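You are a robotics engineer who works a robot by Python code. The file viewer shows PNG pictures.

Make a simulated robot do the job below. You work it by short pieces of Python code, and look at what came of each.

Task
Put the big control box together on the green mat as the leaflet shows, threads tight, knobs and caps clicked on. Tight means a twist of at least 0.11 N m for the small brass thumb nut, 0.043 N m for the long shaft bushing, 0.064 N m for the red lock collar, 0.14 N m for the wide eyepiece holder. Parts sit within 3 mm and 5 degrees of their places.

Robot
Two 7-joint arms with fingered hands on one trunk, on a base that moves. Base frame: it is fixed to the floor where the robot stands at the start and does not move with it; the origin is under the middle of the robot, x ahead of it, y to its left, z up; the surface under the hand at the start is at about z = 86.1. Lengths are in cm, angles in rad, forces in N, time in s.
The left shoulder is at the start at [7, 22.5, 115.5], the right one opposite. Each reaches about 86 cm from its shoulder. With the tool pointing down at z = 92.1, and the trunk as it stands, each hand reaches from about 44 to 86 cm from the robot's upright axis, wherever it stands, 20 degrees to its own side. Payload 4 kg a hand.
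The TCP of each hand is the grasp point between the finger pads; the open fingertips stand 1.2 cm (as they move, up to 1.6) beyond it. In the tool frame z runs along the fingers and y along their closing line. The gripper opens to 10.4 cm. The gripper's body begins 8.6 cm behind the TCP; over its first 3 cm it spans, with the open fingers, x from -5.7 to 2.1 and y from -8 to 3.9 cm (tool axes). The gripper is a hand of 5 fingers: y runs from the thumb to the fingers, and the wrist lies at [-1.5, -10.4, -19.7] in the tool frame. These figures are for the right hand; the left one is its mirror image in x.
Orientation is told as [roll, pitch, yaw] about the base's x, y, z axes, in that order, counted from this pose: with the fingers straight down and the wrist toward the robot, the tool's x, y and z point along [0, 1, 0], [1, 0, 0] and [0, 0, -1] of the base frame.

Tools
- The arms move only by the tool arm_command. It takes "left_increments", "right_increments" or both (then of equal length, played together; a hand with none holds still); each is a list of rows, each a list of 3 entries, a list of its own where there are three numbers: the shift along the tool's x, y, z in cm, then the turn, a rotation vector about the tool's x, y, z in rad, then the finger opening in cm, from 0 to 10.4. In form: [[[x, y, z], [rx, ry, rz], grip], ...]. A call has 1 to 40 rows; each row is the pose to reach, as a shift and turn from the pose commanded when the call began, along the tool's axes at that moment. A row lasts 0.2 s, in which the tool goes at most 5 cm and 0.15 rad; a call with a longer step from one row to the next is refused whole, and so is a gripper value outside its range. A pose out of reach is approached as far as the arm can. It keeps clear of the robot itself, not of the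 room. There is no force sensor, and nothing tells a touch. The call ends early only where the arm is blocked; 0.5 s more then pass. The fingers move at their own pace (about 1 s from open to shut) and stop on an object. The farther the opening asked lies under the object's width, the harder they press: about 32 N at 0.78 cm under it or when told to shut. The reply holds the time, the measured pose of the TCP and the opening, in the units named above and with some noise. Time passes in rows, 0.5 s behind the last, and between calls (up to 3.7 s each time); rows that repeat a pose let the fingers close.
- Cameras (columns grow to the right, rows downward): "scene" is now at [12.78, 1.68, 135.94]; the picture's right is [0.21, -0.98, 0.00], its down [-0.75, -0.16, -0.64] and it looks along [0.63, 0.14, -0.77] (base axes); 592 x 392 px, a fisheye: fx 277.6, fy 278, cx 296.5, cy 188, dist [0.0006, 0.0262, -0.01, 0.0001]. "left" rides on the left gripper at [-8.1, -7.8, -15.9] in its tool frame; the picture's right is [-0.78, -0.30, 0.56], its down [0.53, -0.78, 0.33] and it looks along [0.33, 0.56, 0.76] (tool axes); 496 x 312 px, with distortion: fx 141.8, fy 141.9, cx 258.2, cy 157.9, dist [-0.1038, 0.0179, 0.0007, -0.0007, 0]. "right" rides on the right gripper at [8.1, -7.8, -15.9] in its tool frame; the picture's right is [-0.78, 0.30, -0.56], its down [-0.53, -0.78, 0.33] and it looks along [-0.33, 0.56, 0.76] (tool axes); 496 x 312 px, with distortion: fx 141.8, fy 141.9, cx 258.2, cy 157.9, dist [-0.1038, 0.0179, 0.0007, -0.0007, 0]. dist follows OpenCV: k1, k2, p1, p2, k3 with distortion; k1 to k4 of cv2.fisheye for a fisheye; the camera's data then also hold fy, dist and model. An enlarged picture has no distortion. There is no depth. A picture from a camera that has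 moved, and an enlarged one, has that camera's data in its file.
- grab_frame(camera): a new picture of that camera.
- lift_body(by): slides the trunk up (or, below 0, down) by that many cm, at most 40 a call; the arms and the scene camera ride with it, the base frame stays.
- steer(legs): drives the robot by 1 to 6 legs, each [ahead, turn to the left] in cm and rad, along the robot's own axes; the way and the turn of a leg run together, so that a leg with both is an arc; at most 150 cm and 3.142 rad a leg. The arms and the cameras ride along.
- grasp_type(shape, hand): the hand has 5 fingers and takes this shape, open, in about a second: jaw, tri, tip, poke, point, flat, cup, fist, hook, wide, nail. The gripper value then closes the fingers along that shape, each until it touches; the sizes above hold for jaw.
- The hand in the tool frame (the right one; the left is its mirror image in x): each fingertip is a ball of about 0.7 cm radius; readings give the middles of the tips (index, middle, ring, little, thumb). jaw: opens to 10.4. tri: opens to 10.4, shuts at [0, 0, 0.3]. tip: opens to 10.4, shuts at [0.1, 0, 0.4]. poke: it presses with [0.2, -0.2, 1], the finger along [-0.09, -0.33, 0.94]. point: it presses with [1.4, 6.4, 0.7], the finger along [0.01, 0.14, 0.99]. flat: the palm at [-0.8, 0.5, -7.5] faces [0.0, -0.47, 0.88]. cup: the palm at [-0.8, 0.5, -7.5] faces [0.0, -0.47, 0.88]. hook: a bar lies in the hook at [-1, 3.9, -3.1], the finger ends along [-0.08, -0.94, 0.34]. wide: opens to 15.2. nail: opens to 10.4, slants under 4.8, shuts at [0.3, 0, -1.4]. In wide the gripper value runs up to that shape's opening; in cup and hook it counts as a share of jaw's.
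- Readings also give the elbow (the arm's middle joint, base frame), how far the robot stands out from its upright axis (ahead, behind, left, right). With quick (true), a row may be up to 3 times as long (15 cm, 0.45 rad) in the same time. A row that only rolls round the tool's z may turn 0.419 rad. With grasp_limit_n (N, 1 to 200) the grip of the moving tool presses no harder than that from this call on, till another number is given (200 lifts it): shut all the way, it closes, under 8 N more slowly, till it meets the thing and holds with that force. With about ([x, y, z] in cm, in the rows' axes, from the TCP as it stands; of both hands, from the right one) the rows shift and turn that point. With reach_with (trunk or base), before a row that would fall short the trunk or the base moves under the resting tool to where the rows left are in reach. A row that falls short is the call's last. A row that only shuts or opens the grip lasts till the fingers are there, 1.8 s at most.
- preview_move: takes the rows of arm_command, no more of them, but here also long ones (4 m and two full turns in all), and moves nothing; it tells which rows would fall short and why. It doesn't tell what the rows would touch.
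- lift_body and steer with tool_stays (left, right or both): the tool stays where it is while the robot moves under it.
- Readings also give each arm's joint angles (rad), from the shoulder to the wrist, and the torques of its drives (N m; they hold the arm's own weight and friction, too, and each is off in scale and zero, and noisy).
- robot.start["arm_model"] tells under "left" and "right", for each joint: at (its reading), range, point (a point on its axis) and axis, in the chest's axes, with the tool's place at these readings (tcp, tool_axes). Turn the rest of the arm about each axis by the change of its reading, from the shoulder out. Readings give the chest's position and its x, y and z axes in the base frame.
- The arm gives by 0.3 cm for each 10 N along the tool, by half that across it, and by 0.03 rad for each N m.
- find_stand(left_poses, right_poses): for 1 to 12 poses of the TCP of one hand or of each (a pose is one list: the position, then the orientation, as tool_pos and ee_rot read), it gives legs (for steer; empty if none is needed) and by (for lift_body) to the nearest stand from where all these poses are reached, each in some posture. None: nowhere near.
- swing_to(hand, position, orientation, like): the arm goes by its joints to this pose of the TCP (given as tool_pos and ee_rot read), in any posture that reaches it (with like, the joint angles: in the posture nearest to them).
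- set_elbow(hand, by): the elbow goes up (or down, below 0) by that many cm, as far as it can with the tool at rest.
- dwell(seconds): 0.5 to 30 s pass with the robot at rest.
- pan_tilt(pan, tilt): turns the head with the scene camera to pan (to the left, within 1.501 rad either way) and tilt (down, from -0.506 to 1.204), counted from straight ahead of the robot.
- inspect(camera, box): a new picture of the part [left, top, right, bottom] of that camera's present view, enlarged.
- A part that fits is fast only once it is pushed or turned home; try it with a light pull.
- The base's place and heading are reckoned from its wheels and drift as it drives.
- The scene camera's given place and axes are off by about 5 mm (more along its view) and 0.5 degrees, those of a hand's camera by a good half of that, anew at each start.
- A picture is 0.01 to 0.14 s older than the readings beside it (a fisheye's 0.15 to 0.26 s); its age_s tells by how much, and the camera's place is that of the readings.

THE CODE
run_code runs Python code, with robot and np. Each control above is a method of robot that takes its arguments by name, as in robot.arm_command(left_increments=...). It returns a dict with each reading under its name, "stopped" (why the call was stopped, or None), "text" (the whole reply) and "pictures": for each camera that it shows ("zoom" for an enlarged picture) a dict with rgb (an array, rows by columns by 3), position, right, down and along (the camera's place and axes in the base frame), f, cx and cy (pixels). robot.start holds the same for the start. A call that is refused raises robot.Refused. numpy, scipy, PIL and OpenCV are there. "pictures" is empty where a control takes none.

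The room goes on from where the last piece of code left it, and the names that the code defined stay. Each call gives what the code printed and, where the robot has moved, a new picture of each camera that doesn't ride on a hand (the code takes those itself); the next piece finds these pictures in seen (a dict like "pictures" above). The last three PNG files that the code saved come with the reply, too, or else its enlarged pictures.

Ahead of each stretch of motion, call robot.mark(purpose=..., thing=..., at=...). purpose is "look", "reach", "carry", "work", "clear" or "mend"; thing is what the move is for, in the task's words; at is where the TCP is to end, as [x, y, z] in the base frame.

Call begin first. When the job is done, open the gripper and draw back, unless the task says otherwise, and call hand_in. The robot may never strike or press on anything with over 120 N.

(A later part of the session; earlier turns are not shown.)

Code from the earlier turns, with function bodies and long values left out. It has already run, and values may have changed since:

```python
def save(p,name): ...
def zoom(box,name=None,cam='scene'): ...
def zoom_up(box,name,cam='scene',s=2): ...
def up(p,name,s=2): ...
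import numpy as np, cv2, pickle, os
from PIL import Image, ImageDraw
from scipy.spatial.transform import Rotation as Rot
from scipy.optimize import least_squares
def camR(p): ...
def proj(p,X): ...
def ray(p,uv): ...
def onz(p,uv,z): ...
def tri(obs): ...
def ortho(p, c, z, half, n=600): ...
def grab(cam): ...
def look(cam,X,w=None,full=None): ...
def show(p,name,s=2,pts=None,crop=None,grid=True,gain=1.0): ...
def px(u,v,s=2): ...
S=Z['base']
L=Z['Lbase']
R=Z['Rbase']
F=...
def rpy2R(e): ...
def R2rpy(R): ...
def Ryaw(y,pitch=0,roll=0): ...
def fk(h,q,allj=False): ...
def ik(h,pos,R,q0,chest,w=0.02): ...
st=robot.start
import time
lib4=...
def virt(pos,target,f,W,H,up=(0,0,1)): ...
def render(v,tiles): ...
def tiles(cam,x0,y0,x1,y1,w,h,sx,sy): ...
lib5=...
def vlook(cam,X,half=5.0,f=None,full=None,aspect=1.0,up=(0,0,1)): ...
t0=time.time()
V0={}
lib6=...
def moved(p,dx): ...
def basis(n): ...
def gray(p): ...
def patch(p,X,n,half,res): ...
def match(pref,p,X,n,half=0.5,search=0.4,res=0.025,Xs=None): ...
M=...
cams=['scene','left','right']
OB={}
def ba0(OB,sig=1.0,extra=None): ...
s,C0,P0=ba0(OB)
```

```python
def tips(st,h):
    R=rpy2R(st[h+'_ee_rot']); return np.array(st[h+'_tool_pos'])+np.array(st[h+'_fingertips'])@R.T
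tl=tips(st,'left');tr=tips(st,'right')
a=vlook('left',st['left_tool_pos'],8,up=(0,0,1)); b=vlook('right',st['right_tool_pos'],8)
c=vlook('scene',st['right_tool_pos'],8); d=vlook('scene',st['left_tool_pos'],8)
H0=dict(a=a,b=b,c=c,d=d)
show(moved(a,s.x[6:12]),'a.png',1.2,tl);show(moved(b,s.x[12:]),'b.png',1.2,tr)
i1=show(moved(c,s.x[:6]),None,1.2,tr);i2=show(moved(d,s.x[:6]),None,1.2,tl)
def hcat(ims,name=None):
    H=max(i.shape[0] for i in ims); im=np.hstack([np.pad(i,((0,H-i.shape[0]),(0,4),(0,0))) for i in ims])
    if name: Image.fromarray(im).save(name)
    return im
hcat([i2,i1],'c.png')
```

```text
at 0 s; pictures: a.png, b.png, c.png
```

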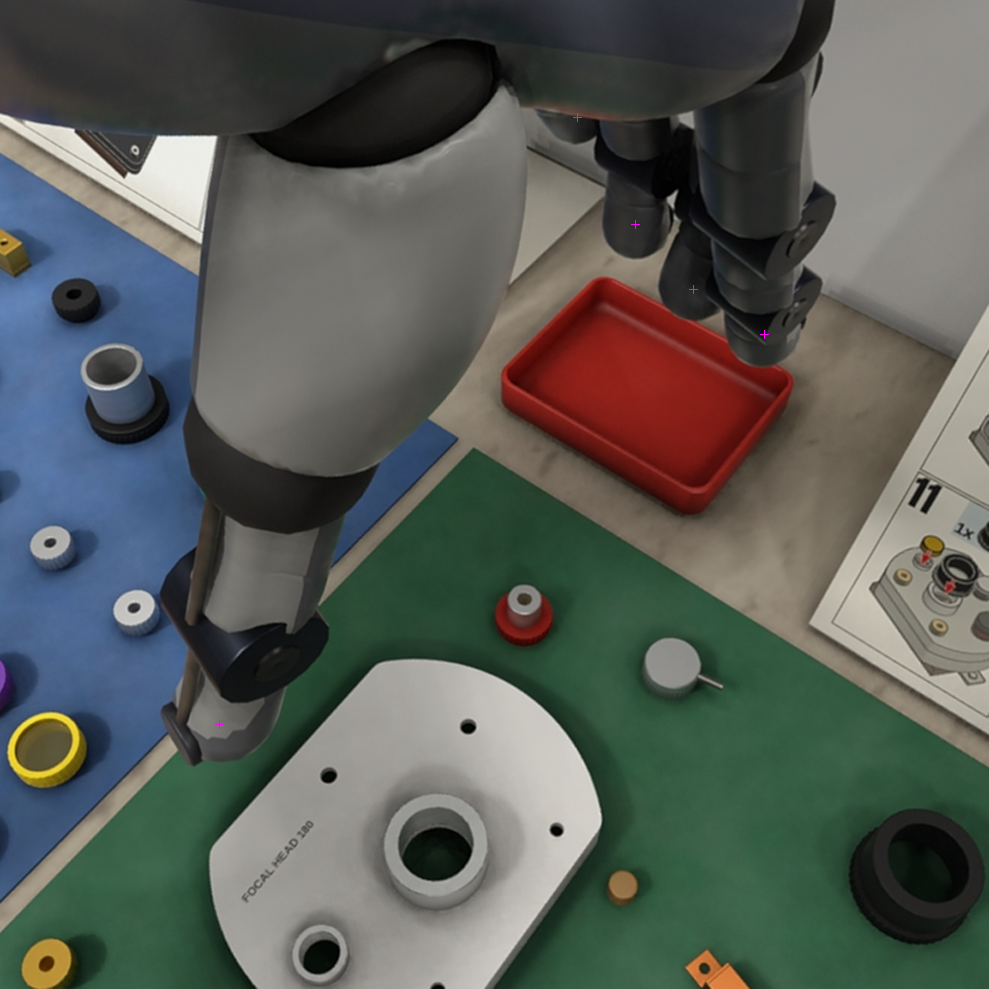

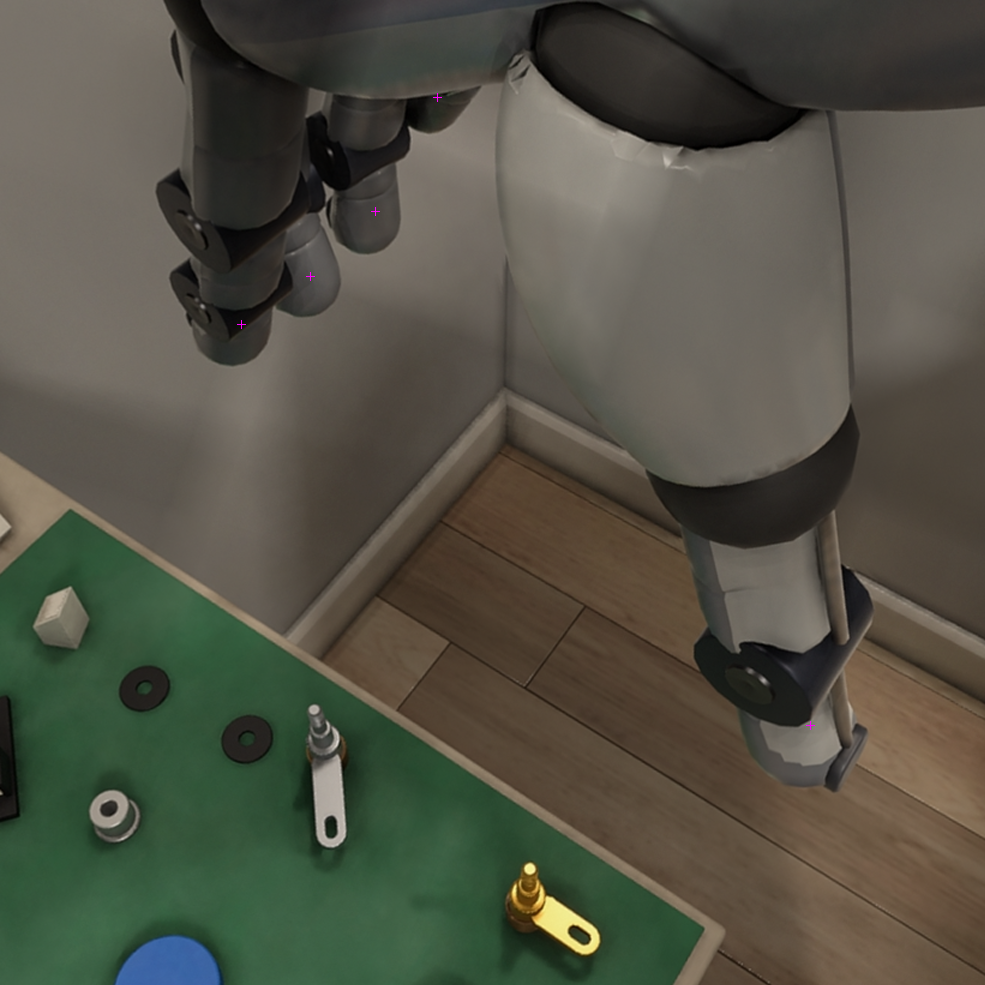

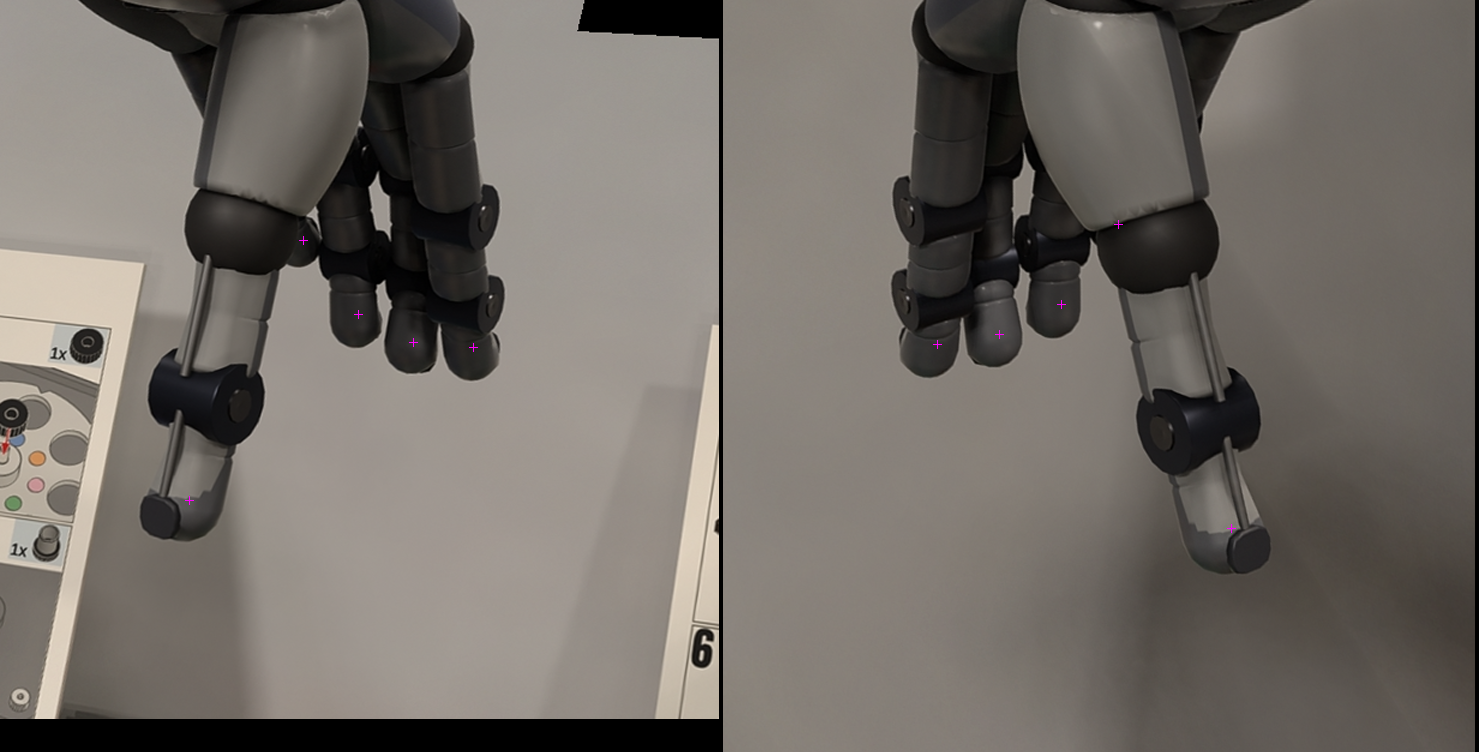

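```python
# refine by patches: leaflet plane + horizontal features
def onplane(p,uv,X0,n):
    d=ray(p,uv); t=((X0-p['position'])@n)/(d@n); return p['position']+d*t[...,None]
lf=[((453,307),(478,231),(470,316)),((990,295),(1170,186),(1149,97)),((678,193),(803,62),(676,90)),((569,194),(648,68),(545,138))]
LP=np.array([tri([(C0['scene'],px(*a,s=.6)),(C0['left'],np.array(b,float)),(C0['right'],np.array(c,float))])[0] for a,b,c in lf]); print(LP.round(2))
Lc=LP.mean(0); Ln=np.linalg.svd(LP-Lc)[2][2]; Ln*=np.sign(Ln[2]); print(Ln)
g=gray(C0['scene']); mask=np.zeros(g.shape,np.uint8); mask[30:490,770:1640]=1
cs=cv2.goodFeaturesToTrack(g,70,0.05,45,mask=mask,blockSize=15)[:,0]
NRM={k:np.array([0,0,1.]) for k in OB}
OB2={}
for i,uv in enumerate(cs):
    X=onplane(C0['scene'],uv.astype(float),Lc,Ln); o={'scene':uv.astype(float)}
    for c in ('left','right'):
        m,sc=match(C0['scene'],C0[c],X,Ln,0.9,0.5,0.04)
        if sc>0.9: o[c]=m
    if len(o)>1: OB2['lf%d'%i]=o; NRM['lf%d'%i]=Ln
print(len(OB2))
for k in OB:
    if k.startswith('pin'): continue
    ref='left' if 'left' in OB[k] else 'right'
    o={ref:proj(C0[ref],P0[k])}
    for c in OB[k]:
        if c==ref: continue
        m,sc=match(C0[ref],C0[c],P0[k],(0,0,1),0.55,0.25)
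        print(k,c,round(float(sc),2),None if m is None else (m-OB[k][c]).round(1),end='; ')
        if sc>0.75: o[c]=m
    if len(o)>1: OB2[k]=o
    elif k.startswith('mat'): OB2[k]=OB[k]
s,C1,P1=ba0(OB2,0.4)
print();print(s.x.reshape(3,6).round(4),np.sqrt(np.mean(s.fun**2)))
for k in P1:
    if not k.startswith('lf'): print(k,P1[k].round(2),tri([(C1[c],uv) for c,uv in OB2[k].items()])[1])
```

```text
[[ 72.18  24.88  86.11]
 [ 79.02 -16.71  86.01]
 [ 79.22   7.99  93.42]
 [ 78.02  16.04  93.34]]
[-0.85231132 -0.14078032  0.50373239]
43
matBL scene 1.0 [ 0.2 -0.9]; matBL right 1.0 [-1.5  0.1]; matBR scene 0.99 [ 3.  -0.1]; matBR right 0.95 [ 1.8 -1. ]; matFR scene 0.95 [0.2 3.6]; matFL scene 0.78 [ 4.7 -1.1]; w1 scene 0.8 [1.2 0.6]; w1 right 0.74 [ 1.6 -0.6]; w2 scene 0.74 [1.3 0.3]; w2 right 0.72 [ 0.7 -0.9]; bush scene 0.99 [-0.1 -0.7]; bush right 0.99 [-1.1  0. ]; red scene 0.95 [-0.4  1.4]; red right 0.97 [-0.4 -1. ]; lidG scene 0.96 [0.4 0.5]; lidG right 0.97 [0.4 0.1]; lidR scene 0.96 [-0.6  0. ]; lidR right 0.98 [ 0.3 -0.3]; lidL scene 0.97 [-0.1  0.5]; lidL right 0.97 [-0.4  0.1]; lidY scene 0.97 [0.3 0.6]; nut1 scene 0.98 [-0.3 -1.2]; nut2 scene 0.97 [-0.5 -1.3]; bossY scene 0.97 [-0.   0.4]; bossY right 0.98 [ 0.2 -0.3]; bossG scene 0.96 [0.1 0. ]; bossG right 0.97 [0.2 0.3]; wideFL scene 0.92 [-0.5 -1.5]; wideFL right 0.95 [-0.3 -0.2]; wideBL scene 0.93 [ 0.4 -0.5]; wideBL right 0.96 [-1.5 -0.4]; wideBR scene 0.92 [-0.1 -0.4]; wideBR right 0.95 [-0.3 -0.2]; wideFR scene 0.55 [ 3.8 -3.7]; wideFR right 0.97 [-0.   0.1]; narBL scene 0.96 [-0.3 -0.7]; narBL right 0.96 [ 0.1 -0.1]; narBR scene 0.89 [-0.8 -1.4]; narBR right 0.96 [0.  0.7]; narFR scene 0.94 [-0.1 -0.1]; narFR right 0.98 [-0.2 -0.2]; sqBL scene 0.92 [0.8 0.3]; sqBL right 0.96 [-0.1  0. ]; sqFL scene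 0.92 [ 0.1 -1.3]; sqFL right 0.93 [-0.   0.4]; sqFR scene 0.95 [ 0.9 -1.1]; sqFR right 0.94 [0.1 0.4]; brkL scene 0.49 [-1.1  0.7]; brkL right 0.0 None; 
[[ 2.500e-03 -4.839e-01  8.415e-01  6.100e-03 -1.500e-03 -4.200e-03]
 [-3.238e-01  6.030e-02  1.388e-01 -3.600e-03  4.200e-03  8.000e-04]
 [ 3.225e-01  9.810e-02 -4.641e-01 -4.200e-03  4.800e-03 -3.800e-03]] 0.49887183630740745
matBL [67.83 44.01 85.4 ] [0.014, 0.009, 0.014]
matBR [ 78.14 -19.74  85.39] [0.008, 0.014, 0.015]
matFR [ 42.97 -25.39  85.38] [0.005, 0.005]
matFL [32.73 38.3  85.37] [0.064, 0.064]
w1 [ 67.63 -16.26  85.6 ] [0.014, 0.014]
bush [ 63.5  -11.69  87.03] [0.002, 0.003, 0.002]
red [62.41 34.48 87.65] [0.015, 0.002, 0.015]
lidG [56.14 31.66 87.49] [0.011, 0.005, 0.01]
lidR [55.72 25.64 87.52] [0.007, 0.009, 0.007]
lidL [47.77 24.3  87.55] [0.012, 0.012, 0.004]
lidY [50.15 34.09 87.54] [0.008, 0.008]
nut1 [37.06 35.95 86.97] [0.018, 0.018]
nut2 [39.21 27.64 87.  ] [0.02, 0.02]
bossY [51.49  6.14 88.76] [0.005, 0.003, 0.004]
bossG [46.03  2.75 88.79] [0.003, 0.004, 0.003]
wideFL [45.44 11.81 87.99] [0.005, 0.001, 0.006]
wideBL [48.79 10.19 87.97] [0.009, 0.007, 0.011]
wideBR [45.98  4.51 88.01] [0.004, 0.004, 0.005]
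wideFR [42.7  6.1 88. ] [0.003, 0.003]
narBL [52.75 11.05 87.92] [0.004, 0.004, 0.005]
narBR [50.08  5.58 87.95] [0.001, 0.002, 0.002]
narFR [47.5   6.8  87.97] [0.004, 0.004, 0.003]
sqBL [51.17 14.04 88.25] [0.005, 0.002, 0.005]
sqFL [49.15 15.05 88.24] [0.007, 0.001, 0.007]
sqFR [48.19 12.98 88.25] [0.008, 0.005, 0.003]
at 0 s; pictures: none, as the robot has not moved
```

```python
TIE=[('scene',H0['d'],px(411,347,1.2),tl[1]),('scene',H0['d'],px(355,321,1.2),tl[2]),('scene',H0['d'],px(471,353,1.2),tl[0]),
('scene',H0['c'],px(993.5-723,339.5,1.2),tr[1]),('scene',H0['c'],px(1054-723,311,1.2),tr[2]),('scene',H0['c'],px(928-723,349,1.2),tr[0]),
('left',H0['a'],px(635.5,225,1.2),tl[2]),('left',H0['a'],px(691,289,1.2),tl[1]),('right',H0['b'],px(365,218,1.2),tr[2]),('right',H0['b'],px(306,283,1.2),tr[1])]
def triv(Cs,U,ok):
    A=0;b=0
    for c,u,m in zip(Cs,U,ok):
        d=ray(c,u); Mx=(np.eye(3)-d[:,:,None]*d[:,None,:])*m[:,None,None]; A=A+Mx; b=b+Mx@c['position']
    return np.linalg.solve(A,b[...,None])[...,0]
keys=list(OB2); U=[np.array([OB2[k].get(c,[0,0]) for k in keys],float) for c in cams]; OK=[np.array([c in OB2[k] for k in keys]) for c in cams]
mi=[keys.index(k) for k in ('matBL','matBR','matFR','matFL')]; fi=[keys.index(k) for k in keys if k[:3] in('wid','nar')]; li=[keys.index(k) for k in keys if k[:3]=='lid']
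def f(x):
    C=[moved(V0[c],x[6*i:6*i+6]) for i,c in enumerate(cams)]; P=triv(C,U,OK); r=[]
    for c,u,m in zip(C,U,OK): r.append(((proj(c,P)-u)[m]/0.4).ravel())
    r.append(x/np.r_[[.5]*3,[.009]*3,[.3]*3,[.006]*3,[.3]*3,[.006]*3])
    z=P[mi,2]; r.append((z-z.mean())/0.05); r.append([(z.mean()-86.1)/0.4])
    for ii in (fi,li): z=P[ii,2]; r.append((z-z.mean())/0.02)
    for c,v,uv,X in TIE:
        i=cams.index(c); q=moved(v,x[6*i:6*i+6]); r.append((proj(q,X)-uv)/q['f']*np.linalg.norm(X-q['position'])/0.12)
    f.P=P
    return np.concatenate(r)
s=least_squares(f,s.x,x_scale=np.tile([1,1,1,.02,.02,.02],3),loss='soft_l1',f_scale=2); f(s.x)
print(s.x.reshape(3,6).round(4),s.fun[-20:].round(1))
P1=dict(zip(keys,f.P)); C1={c:moved(V0[c],s.x[6*i:6*i+6]) for i,c in enumerate(cams)}; X0cal=s.x.copy()
for k in P1:
    if not k.startswith('lf'): print(k,P1[k].round(2))
def topview(p,c,z,hx,hy,yaw=0,ppc=60,name=None,step=1,gain=1.0,grid=True):
    """ortho view; right=u axis, up=v axis (v has heading yaw); labels in cm from c"""
    v=np.array([np.cos(yaw),np.sin(yaw),0]);u=np.array([np.sin(yaw),-np.cos(yaw),0])
    a=np.arange(-int(hx*ppc),int(hx*ppc)+1)/ppc;b=-np.arange(-int(hy*ppc),int(hy*ppc)+1)/ppc
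    X=np.array([c[0],c[1],z])+a[None,:,None]*u+b[:,None,None]*v
    uv=proj(p,X).astype(np.float32); im=cv2.remap(p['rgb'],uv[...,0],uv[...,1],cv2.INTER_CUBIC)
    if gain!=1.0: im=(255*(im/255.)**(1/gain)).astype(np.uint8)
    if grid:
        o=im.copy()
        for k in np.arange(-int(hx/step),int(hx/step)+1)*step:
            x=int(round(k*ppc))+int(hx*ppc); cv2.line(o,(x,0),(x,im.shape[0]),(0,255,255),1)
        for k in np.arange(-int(hy/step),int(hy/step)+1)*step:
            y=int(hy*ppc)-int(round(k*ppc)); cv2.line(o,(0,y),(im.shape[1],y),(0,255,255),1)
        im=cv2.addWeighted(im,0.7,o,0.3,0)
        for k in np.arange(-int(hx/step),int(hx/step)+1)*step: cv2.putText(im,'%g'%k,(int(k*ppc)+int(hx*ppc)+2,12),0,0.4,(255,255,0),1)
        for k in np.arange(-int(hy/step),int(hy/step)+1)*step: cv2.putText(im,'%g'%k,(2,int(hy*ppc)-int(k*ppc)-2),0,0.4,(255,255,0),1)
    if name: Image.fromarray(im).save(name)
    return im
du=(P1['wideBR']-P1['wideBL'])+(P1['wideFR']-P1['wideFL'])+(P1['narBR']-P1['narBL']); BYAW=np.arctan2(du[0],-du[1]); print(np.degrees(BYAW))
rim=[((598,452),(742,517),(647,533)),((751,520),(937,610),(837,606))]
for a,b,c in rim: print(tri([(C1['scene'],px(*a,s=.6)),(C1['left'],np.array(b,float)),(C1['right'],np.array(c,float))]))
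topview(C1['left'],(47.5,8.4),P1['wideBR'][2],9,7,BYAW,70,'a.png')
topview(C1['left'],(47.5,8.4),P1['wideBR'][2]+2,9,7,BYAW,70,'b.png');
```

```text
[[-0.0914 -0.4404  0.9438  0.007  -0.0039 -0.0068]
 [-0.4776 -0.0128  0.3141 -0.0026  0.0015 -0.0018]
 [ 0.1157  0.1041 -0.3052 -0.0033  0.0023 -0.0064]] [-0.1 -0.1  0.1 -0.5 -0.  -0.2 -0.1  0.4  0.2  0.1  0.5  0.5 -0.2 -0.2
  0.1 -0.1  0.5  0.1 -0.4 -0. ]
matBL [67.82 43.84 85.81]
matBR [ 77.93 -19.76  85.77]
matFR [ 42.84 -25.3   85.68]
matFL [32.8  38.23 85.69]
w1 [ 67.46 -16.26  85.96]
bush [ 63.35 -11.7   87.39]
red [62.38 34.35 88.03]
lidG [56.13 31.55 87.86]
lidR [55.68 25.55 87.88]
lidL [47.75 24.24 87.89]
lidY [50.15 33.99 87.89]
nut1 [37.11 35.88 87.3 ]
nut2 [39.23 27.59 87.32]
bossY [51.41  6.12 89.09]
bossG [45.96  2.75 89.11]
wideFL [45.4  11.78 88.32]
wideBL [48.74 10.16 88.3 ]
wideBR [45.92  4.5  88.33]
wideFR [42.65  6.1  88.31]
narBL [52.69 11.   88.27]
narBR [50.01  5.56 88.28]
narFR [47.44  6.78 88.29]
sqBL [51.12 13.99 88.59]
sqFL [49.11 15.   88.58]
sqFR [48.14 12.94 88.58]
-26.165642811717674
(array([55.29400425, 10.26092107, 89.83696323]), [0.026, 0.003, 0.026])
(array([50.82386664,  0.42278622, 89.96983171]), [0.079, 0.078, 0.087])
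at 0 s; pictures: a.png, b.png
```

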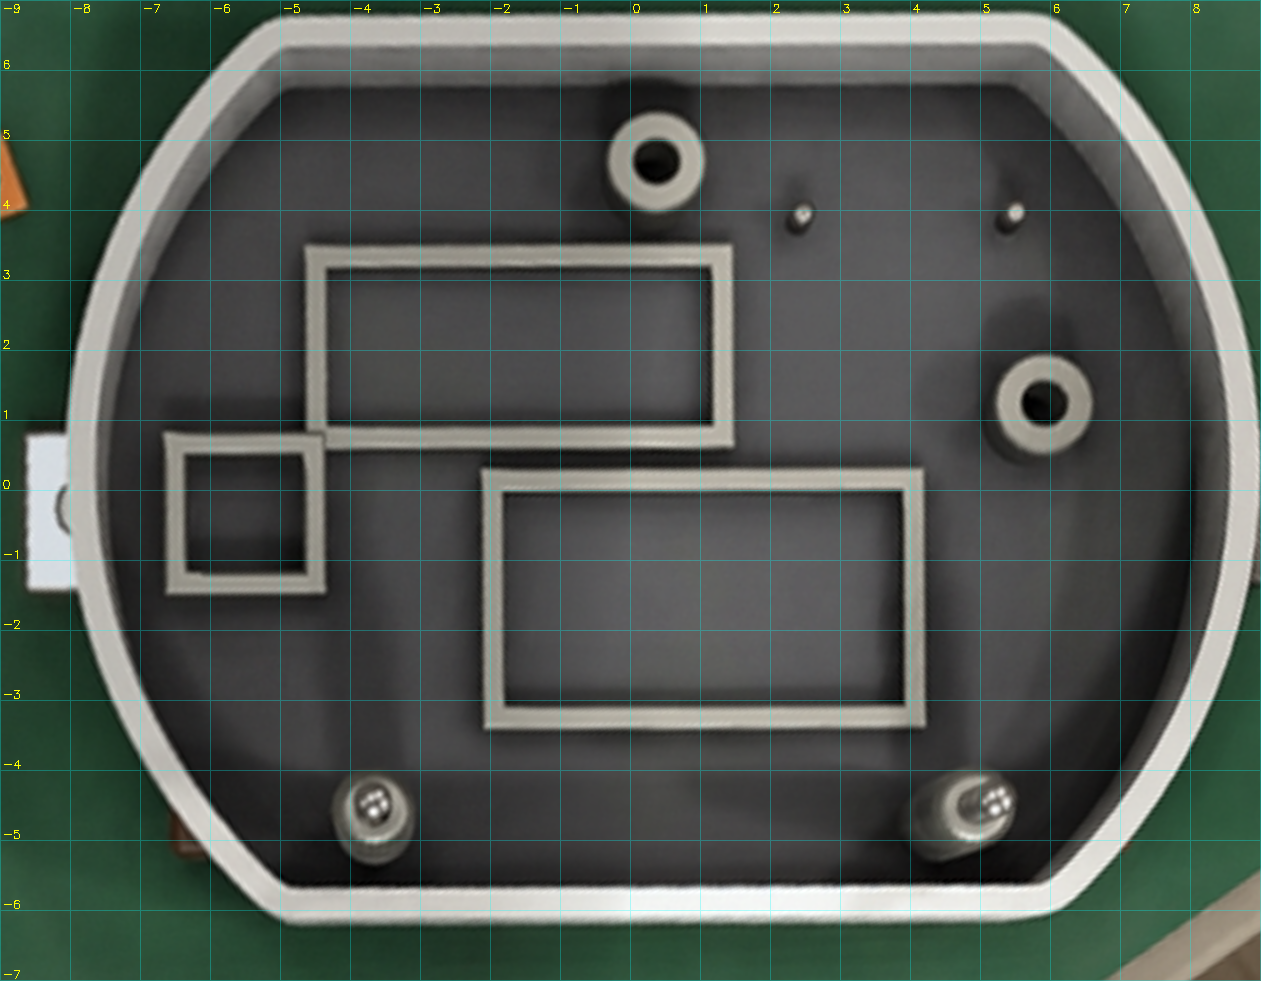

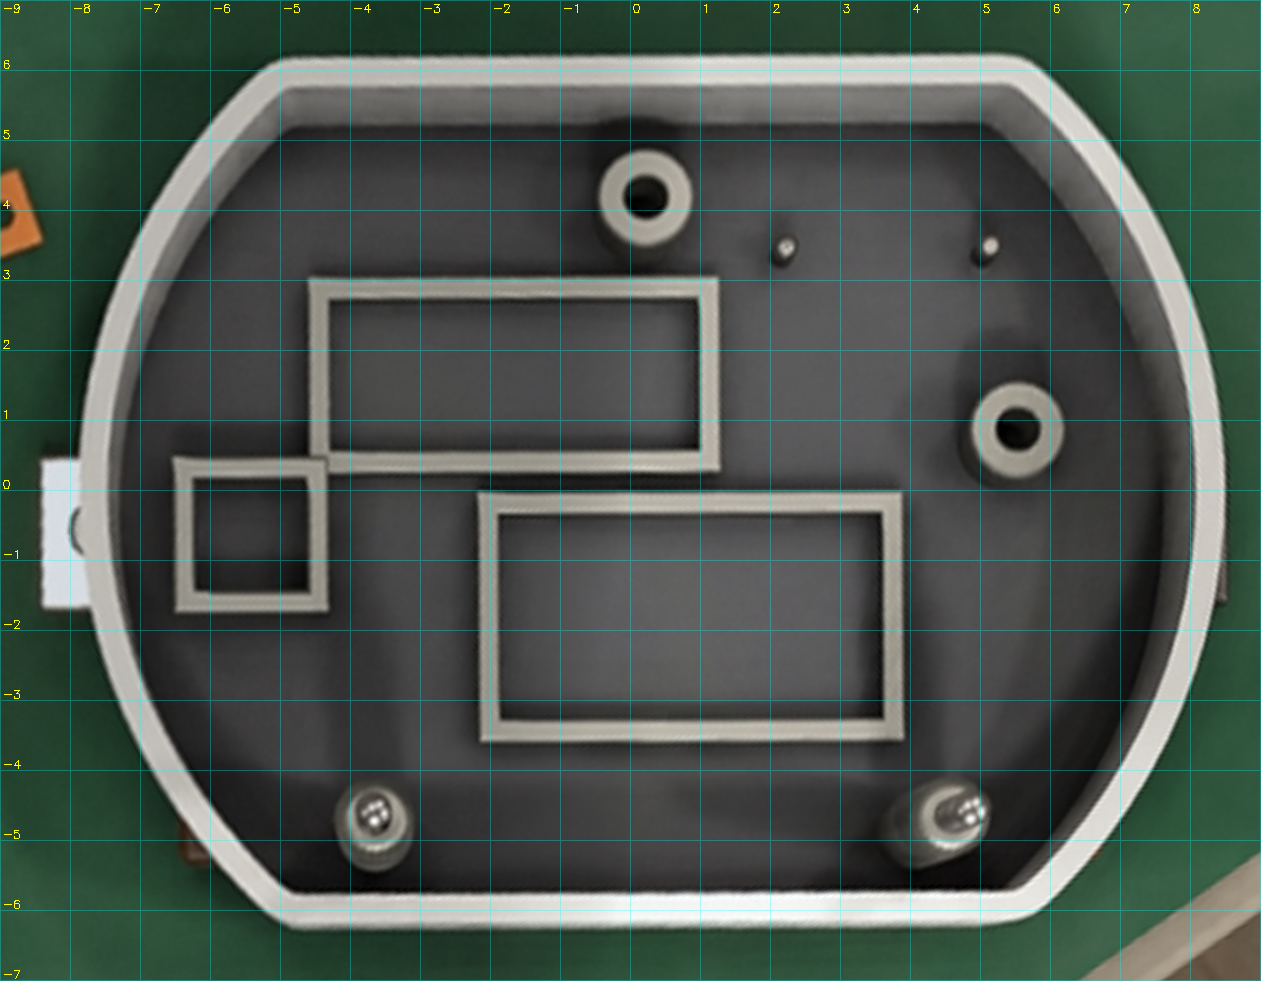

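```python
lib7=r'''
def sub(p,X,half,n=500,up=(0,0,1)):
    X=np.asarray(X,float); d=np.linalg.norm(X-p['position'])
    if abs((X-p['position'])@np.array(up))/d>0.985: up=(1,0,0)
    v=virt(p['position'],X,n/2*d/half,n,n,up)
    uv=np.stack(np.meshgrid(np.arange(n),np.arange(n)),-1)
    q=proj(p,v['position']+30*ray(v,uv)).astype(np.float32)
    v['rgb']=cv2.remap(p['rgb'],q[...,0],q[...,1],cv2.INTER_CUBIC); return v
PAN={}
def draw(im,v,lines,col=(255,0,255)):
    for l in lines:
        l=np.asarray(l,float)
        q=proj(v,l.reshape(-1,3))
        if np.abs(q).max()>2e4: continue
        if len(q)==1: cv2.drawMarker(im,tuple(int(round(t)) for t in q[0]),col,cv2.MARKER_CROSS,9,1)
        else: cv2.polylines(im,[np.round(q*16).astype(np.int32)],False,col,1,cv2.LINE_AA,4)
def panel(views,X,half,name,n=500,lines=(),gain=1.0,lines2=()):
    vs=[sub(p,X,half,n) for p in views]; ims=[]
    for v in vs:
        im=v['rgb'].copy()
        if gain!=1.0: im=(255*(im/255.)**(1/gain)).astype(np.uint8)
        draw(im,v,lines); draw(im,v,lines2,(0,255,255)); ims.append(im)
    im=np.hstack(ims)
    if name: Image.fromarray(im).save(name); PAN[name[0]]=(vs,n)
    return im
def pv(name,uv):
    vs,n=PAN[name]; i=int(uv[0]//n); return vs[i],np.array([uv[0]-i*n,uv[1]],float)
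def T(name,*uvs):
    X,e=tri([pv(name,uv) for uv in uvs]); return X,max(e)
def PZ(name,uv,z):
    v,q=pv(name,uv); return onz(v,q,z)
def circ(c,r,R=None,n=48):
    t=np.linspace(0,2*np.pi,n+1); P=np.stack([r*np.cos(t),r*np.sin(t),0*t],-1)
    return np.asarray(c,float)+(P if R is None else P@R.T)
'''
open('lib7.py','w').write(lib7); exec(lib7)
VV=[C1['scene'],C1['left'],C1['right']]
panel(VV,[56.2,16.3,86.3],2.8,'a.png',gain=1.3);panel(VV,[72.6,-15.2,87],2.5,'b.png',gain=1.0);panel(VV,[69,-8.6,86.8],3.5,'c.png',gain=2.0);
```

```text
at 0 s; pictures: a.png, b.png, c.png
```

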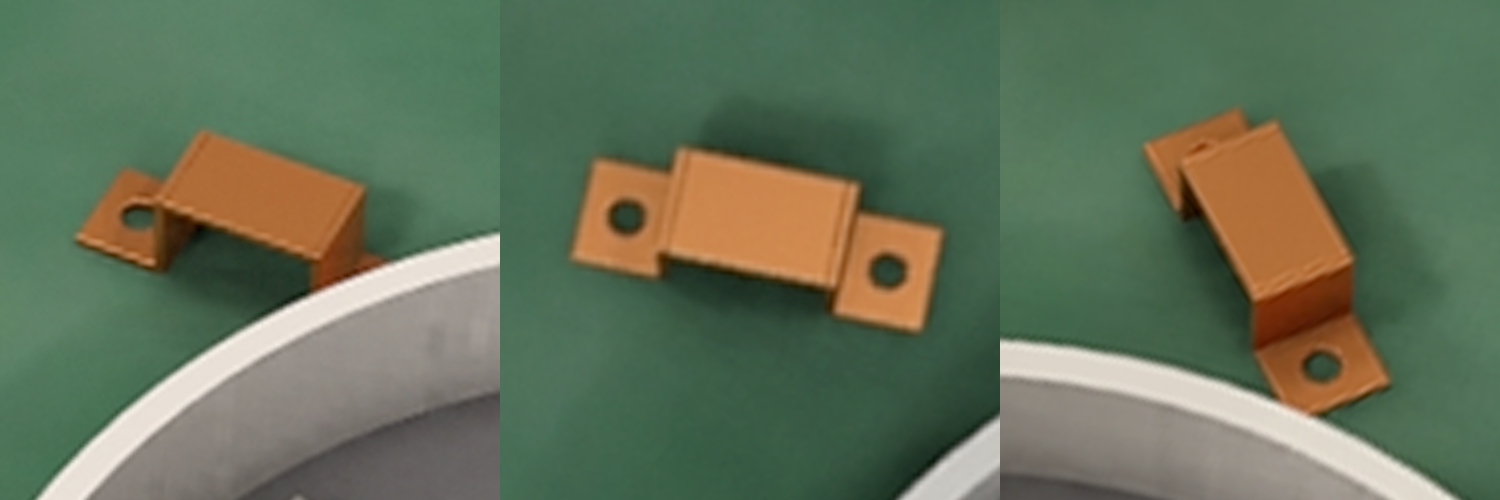

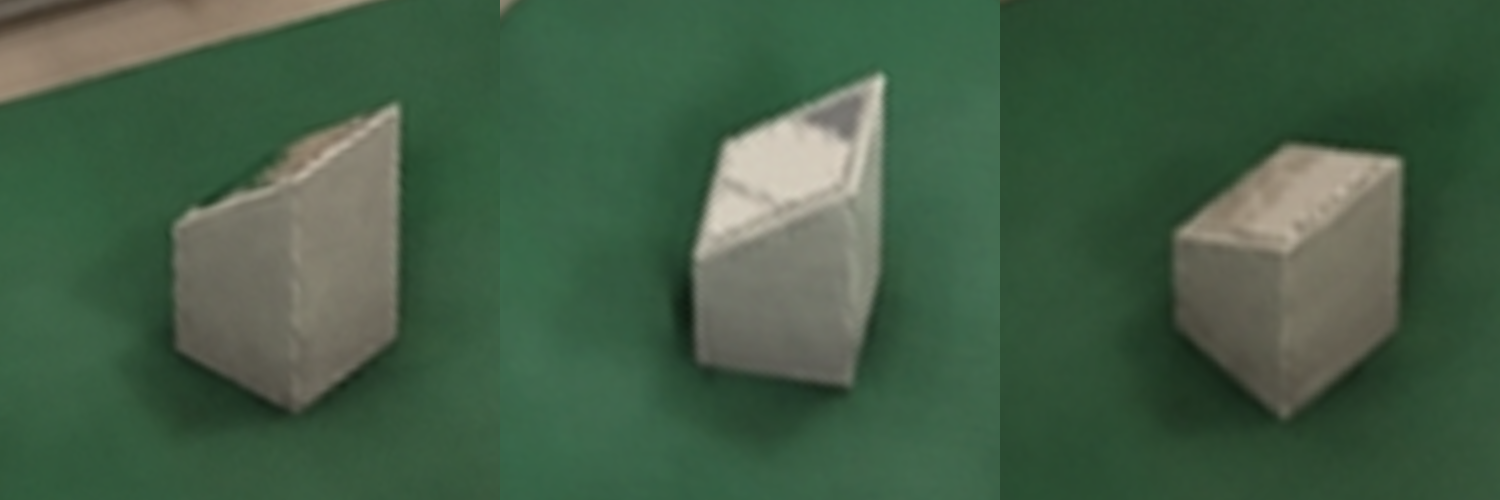

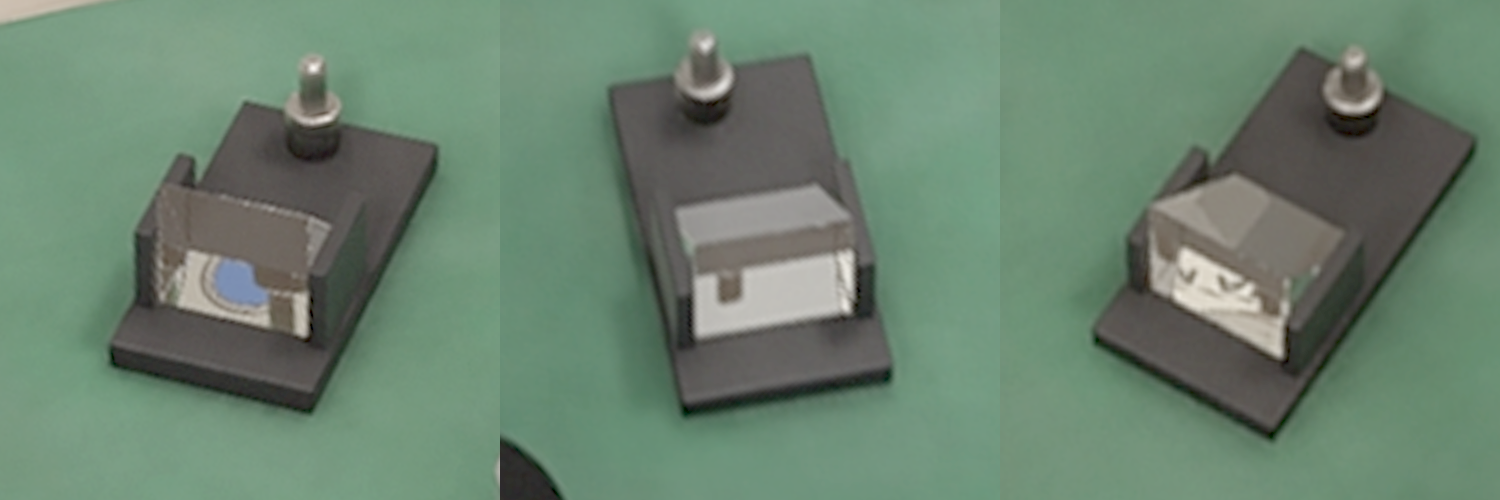

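```python
np.set_printoptions(precision=2,suppress=True,linewidth=150)
def pr(n,*a): 
    X,e=T(*a); print(n,X,e); return X
b1=pr('brk top BL','a',(202,129),(678,146),(1277,120)); b2=pr('top BR','a',(365,187),(860,183),(1353,258)); b3=pr('top FR','a',(325,258),(837,287),(1255,299)); b4=pr('top FL','a',(157,198),(658,253),(1181,160))
h1=pr('holeL','a',(140,216),(625,216)); h2=pr('holeR','a',(887,270),(1321,365))
f1=pr('foot BL','a',(125,168),(595,158),(1240,108)); f2=pr('foot FL','a',(75,238),(571,260),(1143,145)); f3=pr('foot BR','a',(943,228),(1390,384))
print(np.linalg.norm(b2-b1),np.linalg.norm(b3-b2),np.linalg.norm(h1-h2),np.linalg.norm(f1-f3))
p1=pr('prism bot near','b',(296,413),(852,387),(1285,419));p2=pr('bot left','b',(176,348),(697,362),(1177,324));p3=pr('bot right','b',(397,336),(1398,326))
pr('top near','b',(294,183),(851,192),(1285,250));pr('top left','b',(175,226),(696,258),(1175,237));pr('top right','b',(399,103),(884,73),(1401,158));pr('top far','b',(724,143),(1288,143))
print(np.linalg.norm(p1-p2),np.linalg.norm(p1-p3))
c1=pr('blk BL','c',(246,101),(609,87),(1302,46));c2=pr('BR','c',(438,144),(808,55),(1477,140));c3=pr('FR','c',(315,391),(891,367),(1275,424));c4=pr('FL','c',(110,347),(683,403),(1093,327))
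print(np.linalg.norm(c1-c2),np.linalg.norm(c2-c3),np.linalg.norm(c3-c4))
pr('pin top','c',(313,62),(702,38),(1354,52));pr('pin shoulder','c',(313,106),(704,75),(1353,88));pr('cheek R front','c',(319,268),(866,263),(1294,327));pr('cheek R back','c',(358,197),(842,160),(1357,230));pr('cheek L front','c',(143,232),(686,290),(1134,237));pr('cheek L back','c',(186,155),(1200,148))
pr('glass top L','c',(165,186),(676,209),(1150,207));pr('glass top R','c',(312,214),(815,183),(1243,175))
panel(VV,[66.3,7,86.8],3.5,'a.png',gain=1.4);panel(VV,[58,-18.8,88.6],4,'b.png',gain=1.2);panel(VV,[47.2,-21,88.6],4,'c.png',gain=1.2);
```

```text
brk top BL [57.1  17.18 87.06] 0.008
top BR [56.84 15.15 87.11] 0.023
top FR [55.64 15.26 87.13] 0.033
top FL [55.87 17.27 87.13] 0.035
holeL [56.54 17.74 85.99] 0.007
holeR [56.18 14.75 86.02] 0.006
foot BL [57.2  18.15 85.98] 0.014
foot FL [55.98 18.3  86.  ] 0.017
foot BR [56.74 14.16 85.97] 0.019
2.0461831735951197 1.2045614855349223 3.015261556947804 4.019400074134472
prism bot near [ 71.25 -15.32  85.92] 0.017
bot left [ 72.57 -14.44  85.9 ] 0.017
bot right [ 72.18 -16.64  85.9 ] 0.015
top near [ 71.33 -15.32  88.8 ] 0.025
top left [ 72.57 -14.44  87.49] 0.025
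top right [ 72.14 -16.61  88.9 ] 0.008
top far [ 73.52 -15.74  87.44] 0.001
1.5889473205755882 1.6127417142075258
blk BL [72.79 -9.2  86.3 ] 0.014
BR [ 71.3  -11.76  86.33] 0.04
FR [66.52 -9.06 86.26] 0.039
FL [67.95 -6.45 86.24] 0.02
2.9631985752894145 5.487968256982383 2.9701365552072057
pin top [71.62 -9.97 87.91] 0.021
pin shoulder [71.56 -9.97 87.12] 0.006
cheek R front [67.26 -9.25 87.79] 0.058
cheek R back [ 68.78 -10.1   87.77] 0.027
cheek L front [68.54 -7.04 87.78] 0.015
cheek L back [70.02 -7.87 87.79] 0.005
glass top L [68.96 -7.38 88.34] 0.358
glass top R [68.48 -9.02 88.47] 0.783
at 0 s; pictures: a.png, b.png, c.png
```

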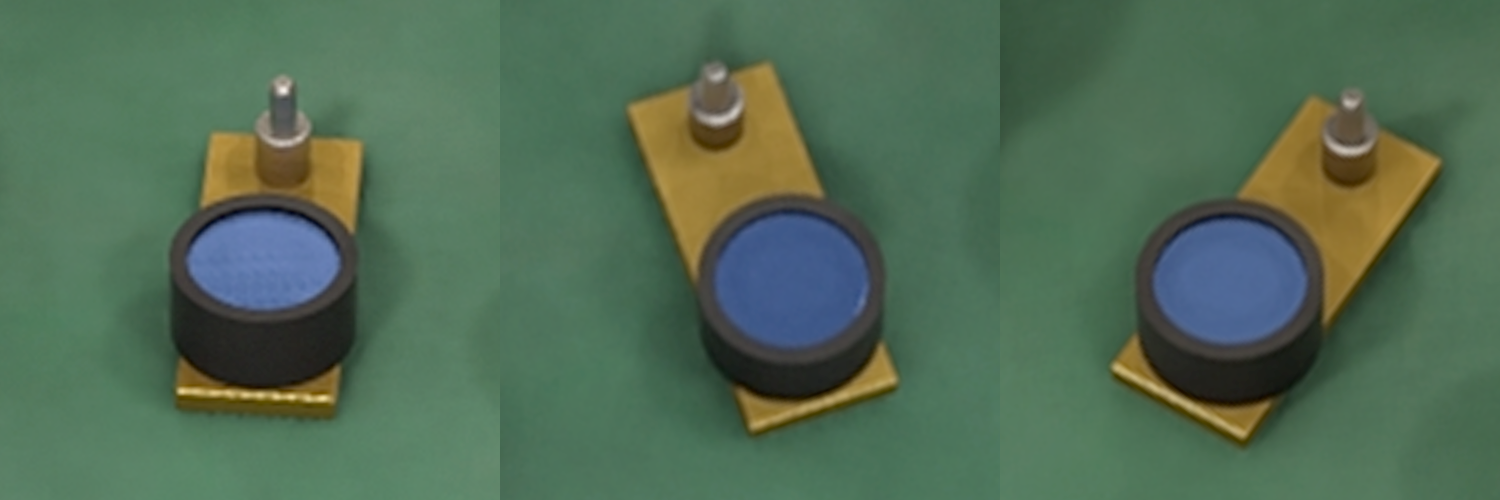

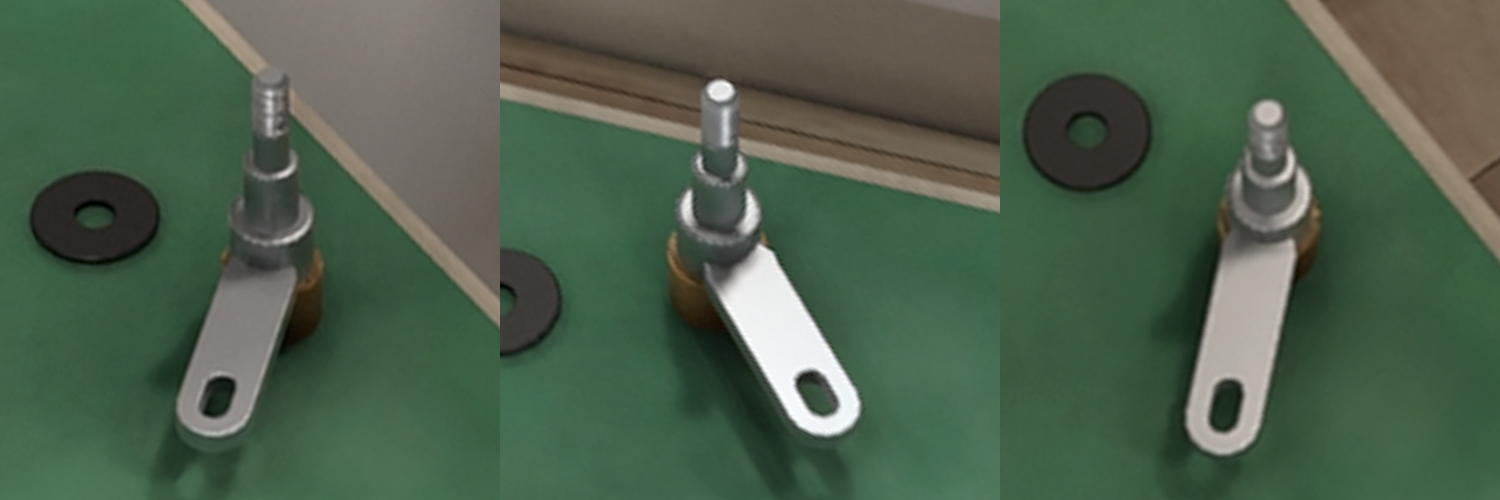

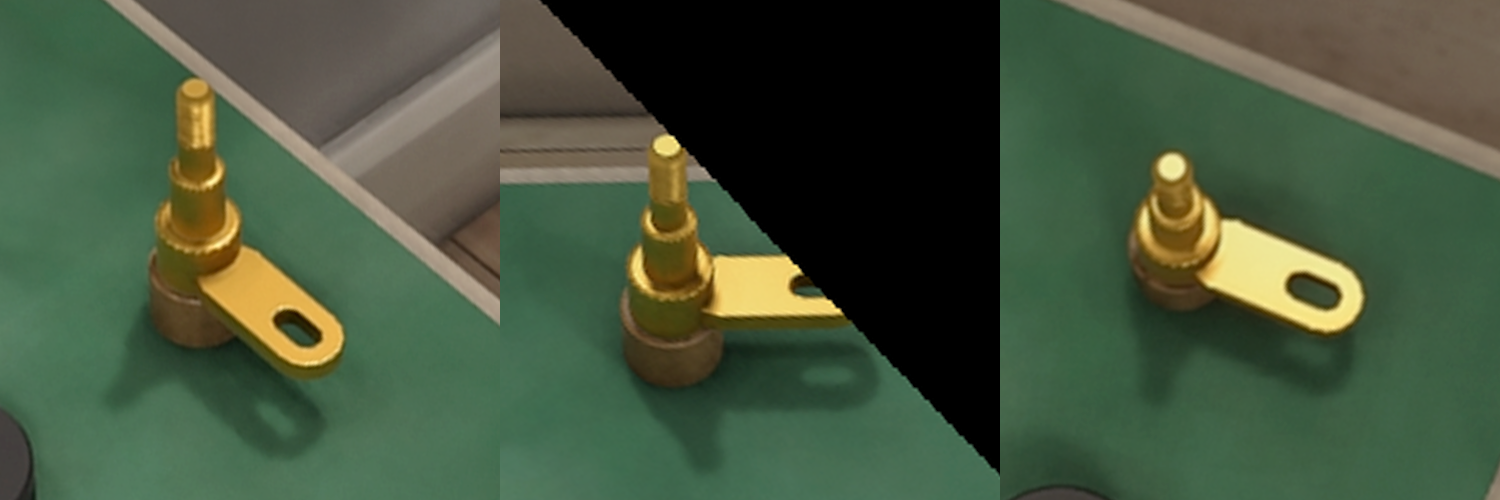

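```python
y1=pr('yel BL','a',(211,132),(628,105),(1315,96));y2=pr('BR','a',(364,141),(772,62),(1443,160));y3=pr('FR','a',(336,398),(898,378),(1246,434));y4=pr('FL','a',(178,391),(751,428),(1112,366))
print(np.linalg.norm(y1-y2),np.linalg.norm(y2-y3),np.linalg.norm(y3-y4))
pr('pin top','a',(283,81),(714,68),(1351,95));pr('pin sh','a',(283,128),(716,100),(1350,133));pr('lens top','a',(264,258),(791,280),(1230,280))
pr('grey top','b',(271,78),(719,91),(1267,113));pr('sh1','b',(271,162),(720,167),(1269,165));pr('sh2','b',(272,215),(719,213),(1269,196));pr('slot','b',(218,396),(818,392),(1226,405));pr('tip','b',(213,414),(826,410),(1223,425))
pr('yel top','c',(195,90),(666,146),(1172,166));pr('sh1','c',(197,171),(669,226),(1176,207));pr('sh2','c',(198,223),(670,272),(1177,230));pr('slot','c',(297,327),(1314,290))
zoom_up([318,52,343,77],'a.png');zoom_up([345,48,378,78],'b.png');zoom_up([376,46,408,80],'c.png')
```

```text
yel BL [69.36  7.86 86.21] 0.03
BR [69.36  5.67 86.26] 0.02
FR [64.    5.57 86.29] 0.015
FL [63.93  7.75 86.26] 0.011
2.1953750410460775 5.356128702459561 2.175028331988409
pin top [68.59  6.78 87.97] 0.012
pin sh [68.56  6.76 87.1 ] 0.002
lens top [65.33  6.7  87.55] 0.019
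grey top [ 58.88 -19.55  91.29] 0.008
sh1 [ 58.87 -19.56  89.44] 0.034
sh2 [ 58.89 -19.57  88.22] 0.049
slot [ 56.15 -17.44  87.54] 0.015
tip [ 55.92 -17.26  87.42] 0.019
yel top [ 48.49 -20.83  91.28] 0.017
sh1 [ 48.46 -20.79  89.36] 0.055
sh2 [ 48.46 -20.78  88.1 ] 0.048
slot [ 46.09 -21.2   87.65] 0.007
at 0 s; pictures: a.png, b.png, c.png
```

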